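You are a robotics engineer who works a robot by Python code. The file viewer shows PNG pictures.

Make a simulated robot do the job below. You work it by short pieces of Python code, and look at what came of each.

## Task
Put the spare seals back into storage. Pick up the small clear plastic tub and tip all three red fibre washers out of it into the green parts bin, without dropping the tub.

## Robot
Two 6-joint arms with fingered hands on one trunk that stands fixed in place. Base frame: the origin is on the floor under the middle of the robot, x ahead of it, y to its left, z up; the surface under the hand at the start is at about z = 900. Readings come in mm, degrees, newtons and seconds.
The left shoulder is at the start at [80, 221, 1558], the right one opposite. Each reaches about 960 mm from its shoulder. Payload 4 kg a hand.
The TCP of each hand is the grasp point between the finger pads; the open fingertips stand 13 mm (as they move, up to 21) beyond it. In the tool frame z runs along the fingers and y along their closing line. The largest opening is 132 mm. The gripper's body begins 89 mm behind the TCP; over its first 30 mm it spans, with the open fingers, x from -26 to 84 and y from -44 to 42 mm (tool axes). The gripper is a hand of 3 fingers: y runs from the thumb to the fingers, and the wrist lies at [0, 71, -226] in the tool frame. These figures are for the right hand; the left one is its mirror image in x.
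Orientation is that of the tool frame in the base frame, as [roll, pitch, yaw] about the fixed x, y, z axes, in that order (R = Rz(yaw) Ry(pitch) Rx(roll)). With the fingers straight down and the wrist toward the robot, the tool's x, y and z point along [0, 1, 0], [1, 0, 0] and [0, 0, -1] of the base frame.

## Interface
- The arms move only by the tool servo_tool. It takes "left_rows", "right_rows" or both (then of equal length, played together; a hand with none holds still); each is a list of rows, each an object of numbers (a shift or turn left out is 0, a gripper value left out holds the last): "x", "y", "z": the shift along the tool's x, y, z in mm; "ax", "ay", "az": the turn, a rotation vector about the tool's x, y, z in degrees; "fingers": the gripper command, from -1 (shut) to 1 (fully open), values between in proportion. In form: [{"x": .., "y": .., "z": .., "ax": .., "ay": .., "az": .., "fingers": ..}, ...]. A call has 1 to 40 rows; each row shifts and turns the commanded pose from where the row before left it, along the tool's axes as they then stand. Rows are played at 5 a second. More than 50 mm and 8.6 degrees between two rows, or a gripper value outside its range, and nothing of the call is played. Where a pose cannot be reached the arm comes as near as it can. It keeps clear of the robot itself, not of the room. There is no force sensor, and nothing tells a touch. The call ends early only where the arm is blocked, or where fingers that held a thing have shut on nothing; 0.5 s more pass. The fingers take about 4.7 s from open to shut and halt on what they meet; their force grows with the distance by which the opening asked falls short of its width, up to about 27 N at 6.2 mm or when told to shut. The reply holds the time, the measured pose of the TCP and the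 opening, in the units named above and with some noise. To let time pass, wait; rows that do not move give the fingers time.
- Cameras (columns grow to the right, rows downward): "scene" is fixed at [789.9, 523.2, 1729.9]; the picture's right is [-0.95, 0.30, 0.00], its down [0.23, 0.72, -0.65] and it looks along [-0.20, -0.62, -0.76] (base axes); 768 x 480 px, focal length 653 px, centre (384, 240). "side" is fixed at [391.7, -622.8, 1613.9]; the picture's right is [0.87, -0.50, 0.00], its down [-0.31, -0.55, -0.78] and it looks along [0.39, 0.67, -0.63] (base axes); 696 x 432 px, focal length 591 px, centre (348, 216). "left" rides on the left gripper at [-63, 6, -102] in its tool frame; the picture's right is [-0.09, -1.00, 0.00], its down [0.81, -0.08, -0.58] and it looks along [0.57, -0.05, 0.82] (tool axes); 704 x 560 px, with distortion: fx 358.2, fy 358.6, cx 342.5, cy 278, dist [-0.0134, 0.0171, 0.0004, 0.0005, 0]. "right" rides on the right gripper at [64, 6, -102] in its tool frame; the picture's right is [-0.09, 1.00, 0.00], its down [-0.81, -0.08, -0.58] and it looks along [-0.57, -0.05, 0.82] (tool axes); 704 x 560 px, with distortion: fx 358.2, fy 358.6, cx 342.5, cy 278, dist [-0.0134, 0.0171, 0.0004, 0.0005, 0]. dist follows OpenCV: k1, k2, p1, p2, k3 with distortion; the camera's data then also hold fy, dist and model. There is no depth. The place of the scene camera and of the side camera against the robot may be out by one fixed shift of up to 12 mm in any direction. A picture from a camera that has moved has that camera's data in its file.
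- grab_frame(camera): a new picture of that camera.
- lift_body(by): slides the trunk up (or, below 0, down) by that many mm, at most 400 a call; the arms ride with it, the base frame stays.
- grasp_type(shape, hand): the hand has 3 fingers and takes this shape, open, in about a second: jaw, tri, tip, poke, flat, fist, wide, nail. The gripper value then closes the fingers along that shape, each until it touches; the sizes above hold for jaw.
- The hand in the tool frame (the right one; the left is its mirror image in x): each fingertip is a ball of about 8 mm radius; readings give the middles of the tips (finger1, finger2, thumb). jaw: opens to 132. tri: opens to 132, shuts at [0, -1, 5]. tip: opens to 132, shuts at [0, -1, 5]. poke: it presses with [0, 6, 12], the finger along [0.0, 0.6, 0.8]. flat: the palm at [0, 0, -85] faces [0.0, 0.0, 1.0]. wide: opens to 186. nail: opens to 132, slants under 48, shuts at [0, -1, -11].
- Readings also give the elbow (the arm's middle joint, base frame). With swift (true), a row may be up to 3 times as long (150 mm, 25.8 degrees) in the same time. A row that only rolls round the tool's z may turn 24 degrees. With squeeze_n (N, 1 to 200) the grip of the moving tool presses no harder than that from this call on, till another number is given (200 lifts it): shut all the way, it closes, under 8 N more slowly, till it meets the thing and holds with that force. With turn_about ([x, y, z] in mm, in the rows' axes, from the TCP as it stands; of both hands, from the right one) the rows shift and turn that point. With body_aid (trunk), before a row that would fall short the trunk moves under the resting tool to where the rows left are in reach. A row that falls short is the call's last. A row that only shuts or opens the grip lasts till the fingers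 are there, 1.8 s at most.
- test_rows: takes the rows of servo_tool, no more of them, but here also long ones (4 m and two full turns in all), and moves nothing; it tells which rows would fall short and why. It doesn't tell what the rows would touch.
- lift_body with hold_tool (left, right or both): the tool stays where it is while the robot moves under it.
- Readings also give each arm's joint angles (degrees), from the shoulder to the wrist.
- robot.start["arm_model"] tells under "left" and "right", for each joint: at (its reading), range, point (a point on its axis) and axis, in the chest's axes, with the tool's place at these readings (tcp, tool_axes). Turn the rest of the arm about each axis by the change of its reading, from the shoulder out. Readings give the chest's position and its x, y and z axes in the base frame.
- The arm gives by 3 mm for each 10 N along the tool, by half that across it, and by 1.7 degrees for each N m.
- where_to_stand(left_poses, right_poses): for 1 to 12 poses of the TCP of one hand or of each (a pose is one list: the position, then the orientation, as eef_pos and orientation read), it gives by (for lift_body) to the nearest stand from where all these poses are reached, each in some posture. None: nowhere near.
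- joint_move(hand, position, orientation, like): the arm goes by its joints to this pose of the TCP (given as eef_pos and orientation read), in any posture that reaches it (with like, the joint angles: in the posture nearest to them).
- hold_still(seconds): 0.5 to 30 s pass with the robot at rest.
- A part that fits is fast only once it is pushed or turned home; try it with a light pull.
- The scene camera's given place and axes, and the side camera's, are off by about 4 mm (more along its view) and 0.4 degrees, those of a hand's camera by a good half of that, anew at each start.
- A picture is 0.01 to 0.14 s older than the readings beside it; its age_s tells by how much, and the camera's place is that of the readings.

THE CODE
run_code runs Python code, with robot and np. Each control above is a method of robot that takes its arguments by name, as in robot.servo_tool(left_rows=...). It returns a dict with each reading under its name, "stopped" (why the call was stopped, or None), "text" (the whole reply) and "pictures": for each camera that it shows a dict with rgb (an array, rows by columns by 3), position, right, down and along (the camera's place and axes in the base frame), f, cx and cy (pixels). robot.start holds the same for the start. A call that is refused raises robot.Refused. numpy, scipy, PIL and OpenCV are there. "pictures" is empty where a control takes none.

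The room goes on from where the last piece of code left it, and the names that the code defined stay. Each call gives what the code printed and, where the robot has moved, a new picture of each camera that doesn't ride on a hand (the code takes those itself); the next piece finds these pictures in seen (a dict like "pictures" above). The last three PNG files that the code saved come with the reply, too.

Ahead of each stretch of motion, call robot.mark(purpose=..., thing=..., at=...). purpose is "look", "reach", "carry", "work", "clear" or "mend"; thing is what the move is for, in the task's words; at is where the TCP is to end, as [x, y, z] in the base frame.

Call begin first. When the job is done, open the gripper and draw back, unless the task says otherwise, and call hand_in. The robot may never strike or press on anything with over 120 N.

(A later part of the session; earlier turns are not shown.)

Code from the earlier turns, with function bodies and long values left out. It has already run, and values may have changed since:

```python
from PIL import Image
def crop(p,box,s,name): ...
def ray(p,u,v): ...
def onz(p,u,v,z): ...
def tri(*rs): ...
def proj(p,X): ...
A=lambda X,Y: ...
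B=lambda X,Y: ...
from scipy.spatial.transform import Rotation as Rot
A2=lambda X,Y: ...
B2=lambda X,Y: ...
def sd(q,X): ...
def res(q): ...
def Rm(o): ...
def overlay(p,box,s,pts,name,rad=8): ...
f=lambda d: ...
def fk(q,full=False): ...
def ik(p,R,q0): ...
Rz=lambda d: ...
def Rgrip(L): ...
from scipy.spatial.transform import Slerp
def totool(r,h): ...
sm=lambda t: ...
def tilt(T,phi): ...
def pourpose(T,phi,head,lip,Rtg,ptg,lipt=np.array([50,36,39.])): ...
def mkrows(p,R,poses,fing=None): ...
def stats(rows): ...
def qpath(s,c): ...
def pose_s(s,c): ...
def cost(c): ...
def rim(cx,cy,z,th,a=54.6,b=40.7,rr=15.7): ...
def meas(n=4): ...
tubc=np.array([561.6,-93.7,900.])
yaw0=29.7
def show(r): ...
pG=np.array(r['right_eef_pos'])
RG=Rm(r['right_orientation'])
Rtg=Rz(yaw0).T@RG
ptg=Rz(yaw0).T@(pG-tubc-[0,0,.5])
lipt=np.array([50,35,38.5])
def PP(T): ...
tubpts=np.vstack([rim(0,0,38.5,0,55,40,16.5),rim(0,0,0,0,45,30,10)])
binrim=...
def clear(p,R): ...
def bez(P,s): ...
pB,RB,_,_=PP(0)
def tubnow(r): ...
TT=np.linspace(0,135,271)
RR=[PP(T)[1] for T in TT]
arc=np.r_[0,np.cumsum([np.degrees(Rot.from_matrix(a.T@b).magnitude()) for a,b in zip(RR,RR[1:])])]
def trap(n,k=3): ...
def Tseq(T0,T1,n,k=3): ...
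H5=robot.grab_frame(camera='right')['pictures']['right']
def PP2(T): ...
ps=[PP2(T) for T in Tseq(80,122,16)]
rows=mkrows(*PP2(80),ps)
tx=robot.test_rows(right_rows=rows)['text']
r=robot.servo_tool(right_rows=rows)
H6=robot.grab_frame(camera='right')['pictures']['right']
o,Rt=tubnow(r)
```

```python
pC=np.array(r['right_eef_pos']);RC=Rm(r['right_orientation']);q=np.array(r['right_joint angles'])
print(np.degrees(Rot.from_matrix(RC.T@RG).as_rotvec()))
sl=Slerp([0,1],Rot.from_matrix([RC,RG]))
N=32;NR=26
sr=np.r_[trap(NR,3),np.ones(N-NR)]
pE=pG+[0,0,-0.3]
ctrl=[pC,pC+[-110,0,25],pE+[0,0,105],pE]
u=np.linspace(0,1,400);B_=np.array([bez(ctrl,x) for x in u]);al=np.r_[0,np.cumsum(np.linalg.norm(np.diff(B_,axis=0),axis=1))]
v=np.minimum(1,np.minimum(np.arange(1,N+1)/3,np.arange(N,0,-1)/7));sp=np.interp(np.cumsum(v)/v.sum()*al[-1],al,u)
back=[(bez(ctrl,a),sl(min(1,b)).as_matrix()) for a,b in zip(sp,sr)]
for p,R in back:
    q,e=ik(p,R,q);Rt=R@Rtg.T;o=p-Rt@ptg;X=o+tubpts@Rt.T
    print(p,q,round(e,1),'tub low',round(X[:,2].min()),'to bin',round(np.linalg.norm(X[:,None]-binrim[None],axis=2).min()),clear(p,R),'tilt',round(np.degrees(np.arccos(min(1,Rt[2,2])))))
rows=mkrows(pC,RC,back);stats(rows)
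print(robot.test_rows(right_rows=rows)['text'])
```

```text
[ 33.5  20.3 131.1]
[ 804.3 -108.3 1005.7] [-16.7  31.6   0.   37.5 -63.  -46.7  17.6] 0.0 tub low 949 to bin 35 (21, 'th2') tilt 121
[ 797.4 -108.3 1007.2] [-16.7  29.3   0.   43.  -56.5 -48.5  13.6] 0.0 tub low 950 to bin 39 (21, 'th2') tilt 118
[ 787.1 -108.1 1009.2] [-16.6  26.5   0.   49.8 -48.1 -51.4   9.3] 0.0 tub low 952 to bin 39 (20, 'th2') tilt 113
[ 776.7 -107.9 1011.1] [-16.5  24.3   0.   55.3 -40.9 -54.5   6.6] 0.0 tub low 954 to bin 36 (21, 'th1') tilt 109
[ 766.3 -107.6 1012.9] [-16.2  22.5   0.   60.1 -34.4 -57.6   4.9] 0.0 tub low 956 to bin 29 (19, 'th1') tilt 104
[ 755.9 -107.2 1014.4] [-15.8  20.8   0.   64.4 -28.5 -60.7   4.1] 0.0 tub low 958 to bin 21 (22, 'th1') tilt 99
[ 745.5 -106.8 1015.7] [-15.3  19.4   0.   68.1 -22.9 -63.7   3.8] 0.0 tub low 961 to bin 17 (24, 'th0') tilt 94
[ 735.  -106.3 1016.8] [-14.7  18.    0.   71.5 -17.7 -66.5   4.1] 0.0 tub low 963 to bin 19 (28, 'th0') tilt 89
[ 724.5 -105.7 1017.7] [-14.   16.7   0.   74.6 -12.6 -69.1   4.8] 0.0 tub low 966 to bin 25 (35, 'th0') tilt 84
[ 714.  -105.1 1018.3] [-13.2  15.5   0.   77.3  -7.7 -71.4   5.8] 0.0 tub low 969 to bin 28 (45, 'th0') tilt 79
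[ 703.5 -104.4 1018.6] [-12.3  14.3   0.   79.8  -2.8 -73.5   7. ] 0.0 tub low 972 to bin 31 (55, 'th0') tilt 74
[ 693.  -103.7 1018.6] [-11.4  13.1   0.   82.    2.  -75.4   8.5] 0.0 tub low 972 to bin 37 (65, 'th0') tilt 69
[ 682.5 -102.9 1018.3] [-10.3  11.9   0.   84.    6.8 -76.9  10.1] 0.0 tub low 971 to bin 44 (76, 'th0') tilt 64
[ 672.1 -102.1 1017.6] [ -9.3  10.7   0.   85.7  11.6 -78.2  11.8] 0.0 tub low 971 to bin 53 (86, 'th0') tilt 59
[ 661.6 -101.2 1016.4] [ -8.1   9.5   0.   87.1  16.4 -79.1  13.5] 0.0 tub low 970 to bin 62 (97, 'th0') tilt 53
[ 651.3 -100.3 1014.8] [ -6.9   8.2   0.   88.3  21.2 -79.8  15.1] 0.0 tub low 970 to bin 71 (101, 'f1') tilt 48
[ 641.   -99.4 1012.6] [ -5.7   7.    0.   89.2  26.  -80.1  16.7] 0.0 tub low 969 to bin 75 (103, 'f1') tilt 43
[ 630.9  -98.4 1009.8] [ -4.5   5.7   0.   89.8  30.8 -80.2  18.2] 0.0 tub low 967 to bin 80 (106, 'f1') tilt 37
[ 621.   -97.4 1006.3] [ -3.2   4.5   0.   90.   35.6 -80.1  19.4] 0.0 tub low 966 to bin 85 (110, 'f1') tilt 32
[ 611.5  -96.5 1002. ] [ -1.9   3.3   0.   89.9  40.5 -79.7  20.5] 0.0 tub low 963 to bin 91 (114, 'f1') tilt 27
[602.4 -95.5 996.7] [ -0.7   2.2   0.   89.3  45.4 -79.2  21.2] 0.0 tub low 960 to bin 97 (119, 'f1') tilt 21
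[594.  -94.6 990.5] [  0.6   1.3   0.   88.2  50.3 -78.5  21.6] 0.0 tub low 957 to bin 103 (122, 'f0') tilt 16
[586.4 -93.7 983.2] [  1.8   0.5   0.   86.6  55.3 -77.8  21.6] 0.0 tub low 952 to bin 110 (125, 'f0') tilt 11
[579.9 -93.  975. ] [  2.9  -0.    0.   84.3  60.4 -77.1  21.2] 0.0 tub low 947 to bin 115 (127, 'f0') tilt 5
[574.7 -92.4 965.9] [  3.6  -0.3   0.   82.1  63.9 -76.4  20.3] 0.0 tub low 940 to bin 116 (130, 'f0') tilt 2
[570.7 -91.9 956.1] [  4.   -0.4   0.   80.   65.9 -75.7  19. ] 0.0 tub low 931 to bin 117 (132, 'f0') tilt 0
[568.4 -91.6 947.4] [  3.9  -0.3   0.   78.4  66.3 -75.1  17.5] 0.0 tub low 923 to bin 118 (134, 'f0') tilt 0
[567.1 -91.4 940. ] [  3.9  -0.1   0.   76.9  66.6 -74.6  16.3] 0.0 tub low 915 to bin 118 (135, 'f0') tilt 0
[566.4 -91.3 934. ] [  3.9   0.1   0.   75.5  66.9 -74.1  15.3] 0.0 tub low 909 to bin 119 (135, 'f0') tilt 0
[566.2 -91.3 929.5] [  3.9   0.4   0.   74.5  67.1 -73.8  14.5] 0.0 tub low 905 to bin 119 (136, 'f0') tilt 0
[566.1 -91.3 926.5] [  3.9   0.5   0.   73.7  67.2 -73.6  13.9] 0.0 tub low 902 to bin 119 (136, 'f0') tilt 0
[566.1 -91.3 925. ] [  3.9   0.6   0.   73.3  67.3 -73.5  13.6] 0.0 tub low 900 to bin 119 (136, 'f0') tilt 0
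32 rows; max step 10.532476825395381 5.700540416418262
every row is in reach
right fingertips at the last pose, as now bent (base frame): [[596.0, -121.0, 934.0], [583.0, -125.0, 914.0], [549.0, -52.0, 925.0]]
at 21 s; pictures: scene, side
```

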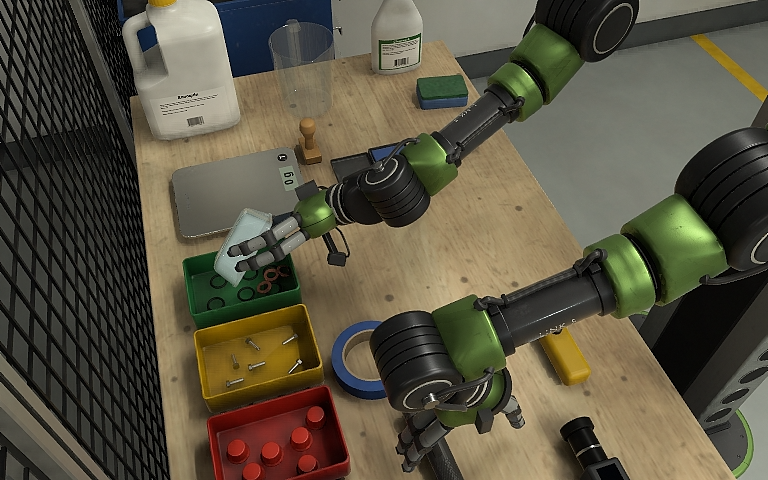

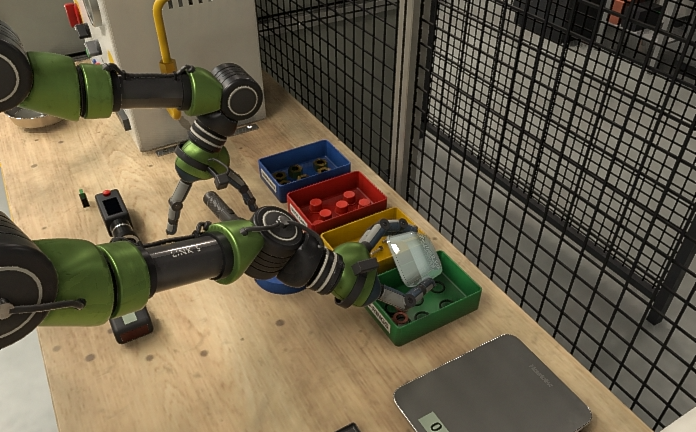

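```python
robot.mark(purpose='carry',thing='small clear plastic tub',at=pE.tolist())
r=robot.servo_tool(right_rows=rows);show(r);print(pE)
H7=robot.grab_frame(camera='right')['pictures']['right']
overlay(H7,(0,0,704,560),2,rim(tubc[0],tubc[1],938.5,yaw0,55,40,16.5),'r.png',rad=.5)
```

```text
{'stopped': None, 't': 28.2, 'right_eef_pos': [566.2, -89.7, 925.9], 'right_orientation': [179.8, -55.6, 29.6], 'right_width': 64.5, 'right_fingertips': [[11.6, 41.4, 4.6], [-11.9, 38.3, 4.9], [0.0, -42.3, 4.4]], 'right_joint angles': [3.5, 0.0, 0.0, 74.5, 67.3, -73.1, 14.0], 'left_eef_pos': [599.1, 220.5, 942.0], 'chest position': [3.8, 0.1, 1558.7]}
[566.1 -91.3 925. ]
at 28 s; pictures: scene, side, r.png
```

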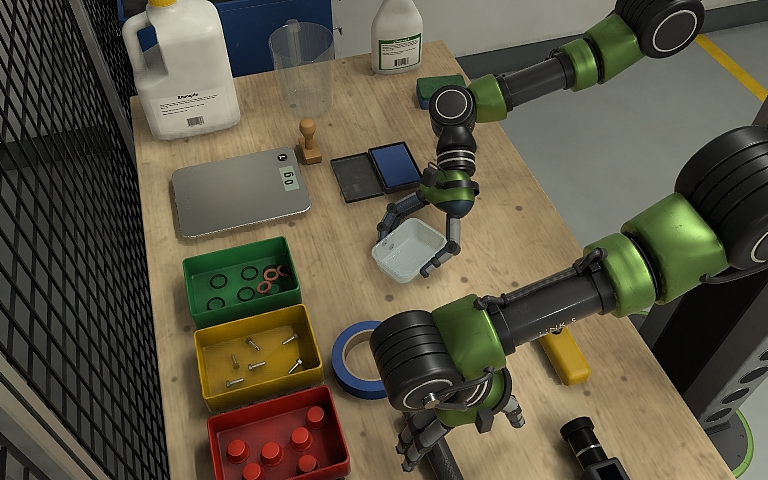

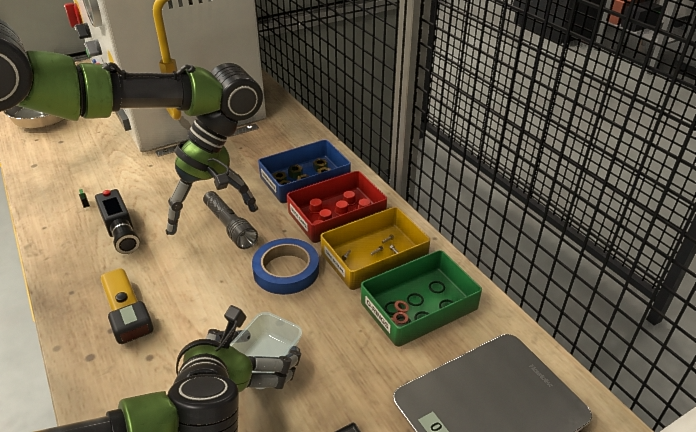

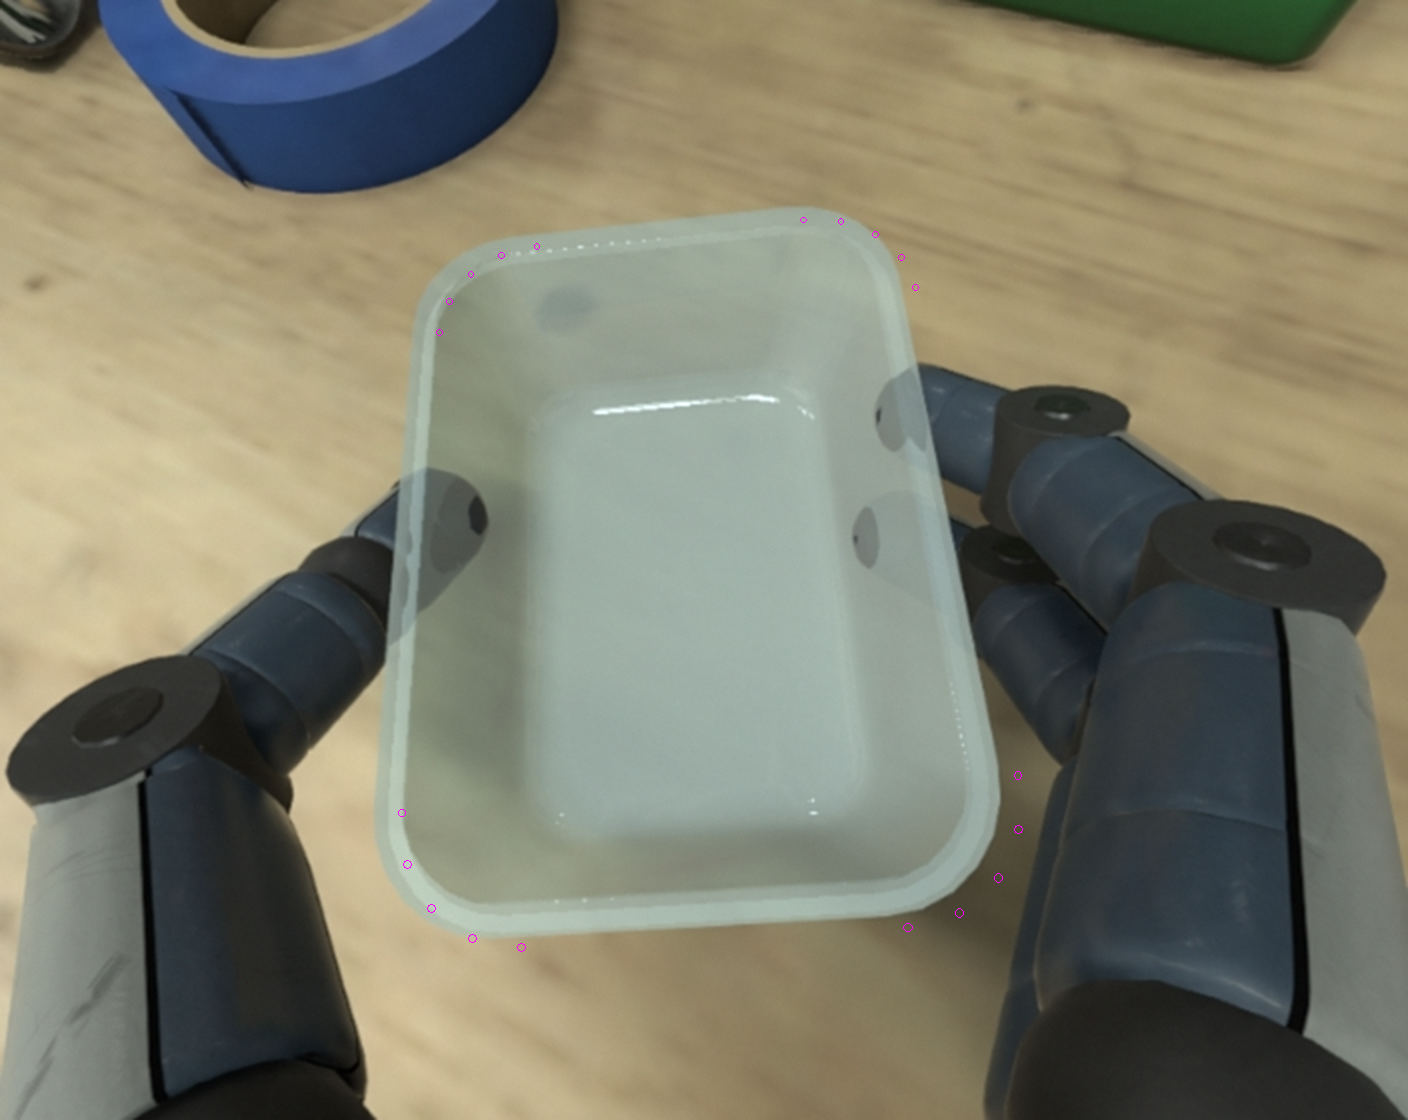

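```python
pN=np.array(r['right_eef_pos']);RN=Rm(r['right_orientation'])
p1=pN+[0,0,-1.0];pF=p1-75*RN[:,2]+[0,0,65]
ps=[(p1,RN),(p1,RN)]+[(p1+(pF-p1)*sm(i/8),RN) for i in range(1,9)]
rows=mkrows(pN,RN,ps,[None,0.55]+[1.0]*8);rows[1]=dict(fingers=0.55)
tx=robot.test_rows(right_rows=rows)['text'];print(tx);assert 'every row is in reach' in tx
robot.mark(purpose='clear',thing='small clear plastic tub',at=pF.tolist())
r=robot.servo_tool(right_rows=rows);show(r)
Image.fromarray(robot.grab_frame(camera='right')['pictures']['right']['rgb']).save('r.png')
crop(robot.grab_frame(camera='scene')['pictures']['scene'],(170,220,330,350),6,'a.png')
crop(robot.grab_frame(camera='side')['pictures']['side'],(340,230,500,360),6,'b.png')
```

```text
every row is in reach
right fingertips at the last pose, as now bent (base frame): [[543.0, -151.0, 1041.0], [529.0, -155.0, 1021.0], [495.0, -83.0, 1031.0]]
{'stopped': None, 't': 31.6, 'right_eef_pos': [513.8, -120.8, 1033.6], 'right_orientation': [179.8, -55.4, 29.6], 'right_width': 131.9, 'right_fingertips': [[11.8, 74.2, 4.7], [-11.4, 73.8, 5.3], [0.1, -75.0, 3.3]], 'right_joint angles': [9.9, -11.1, 0.0, 104.0, 63.9, -86.7, 28.5], 'left_eef_pos': [598.9, 220.5, 942.3], 'chest position': [2.7, 0.5, 1557.6]}
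at 32 s; pictures: scene, side, r.png, a.png, b.png
```

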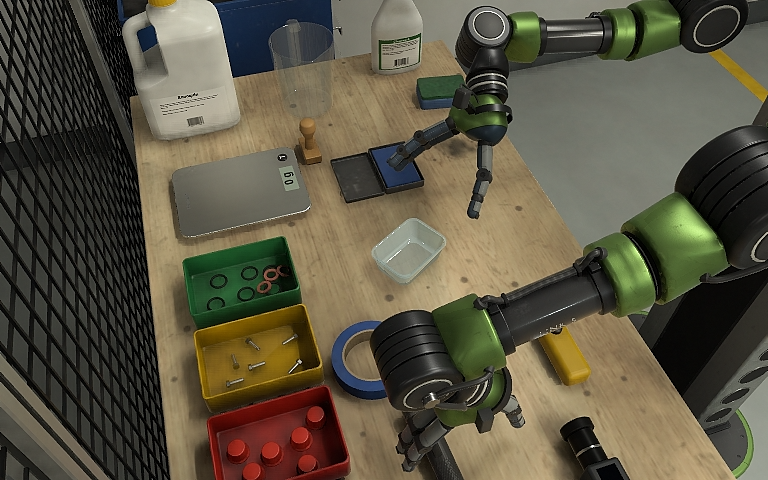

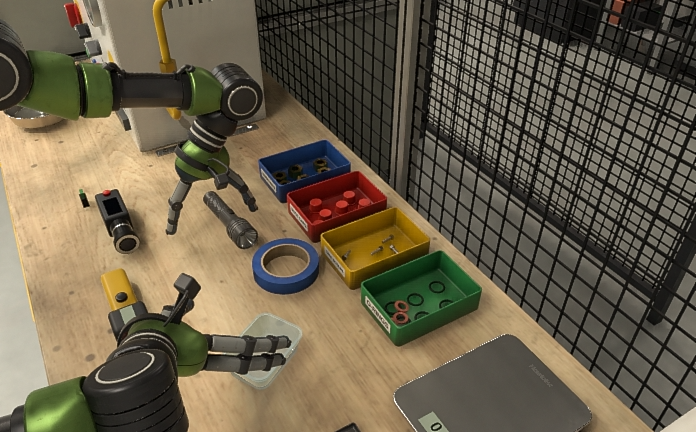

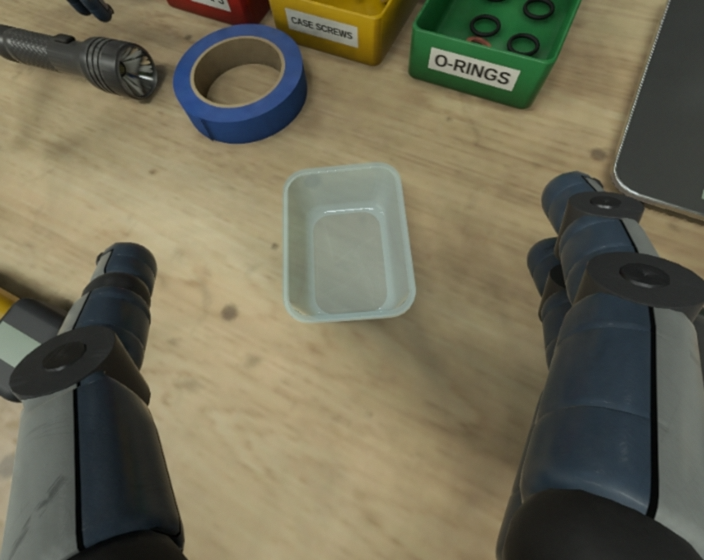

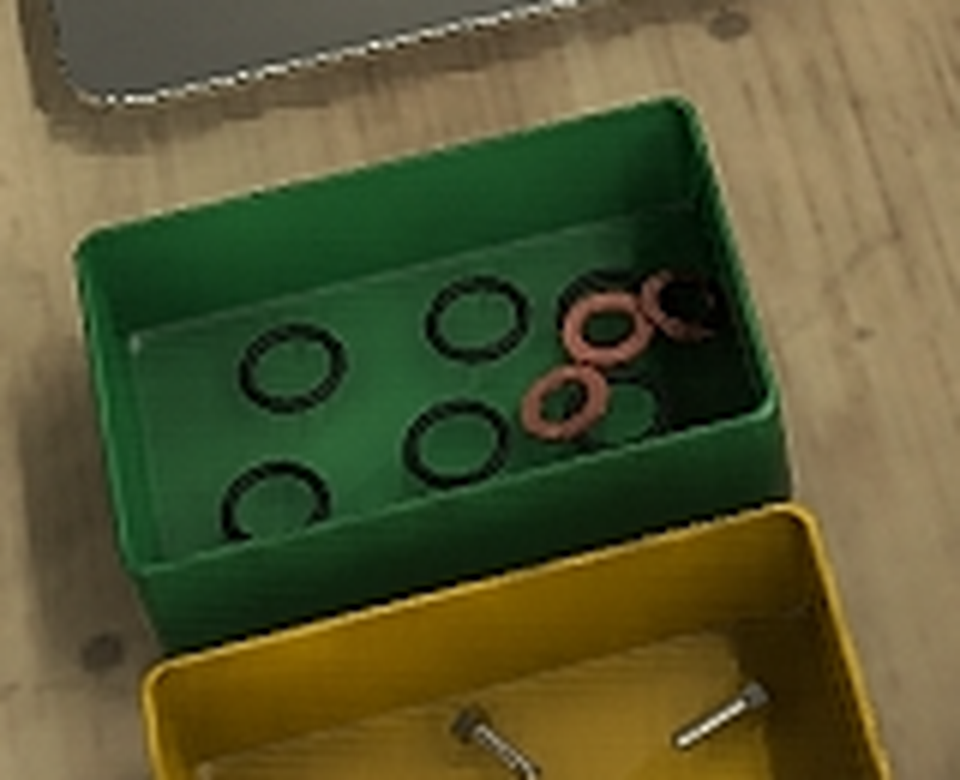

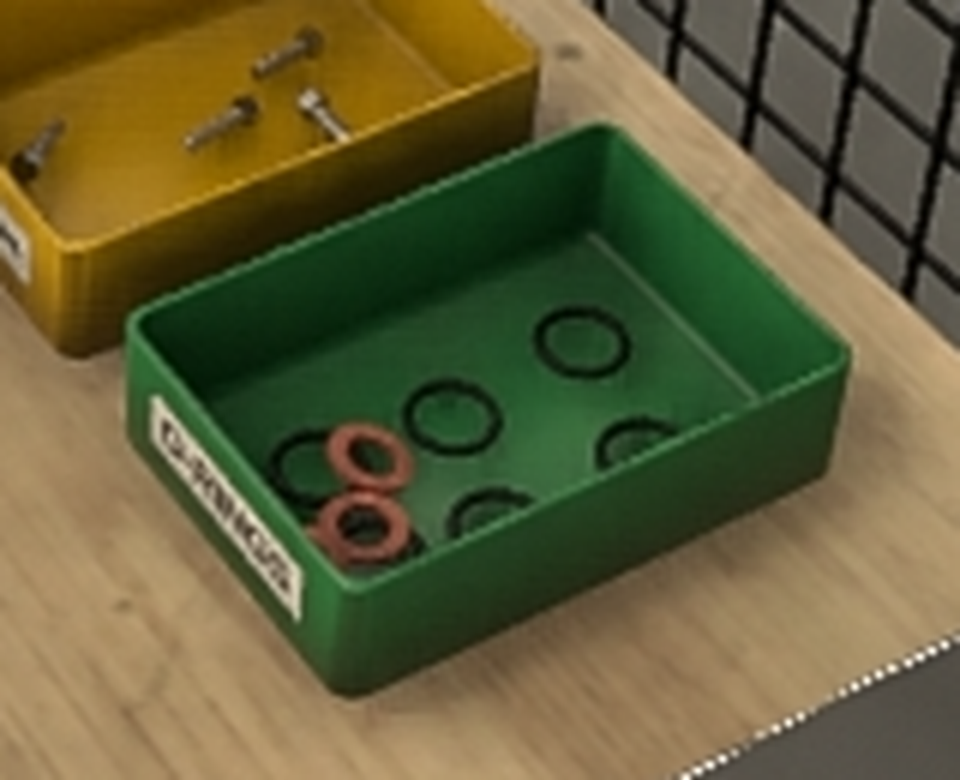

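Request:
hand_in()

```text
Handed in.
```

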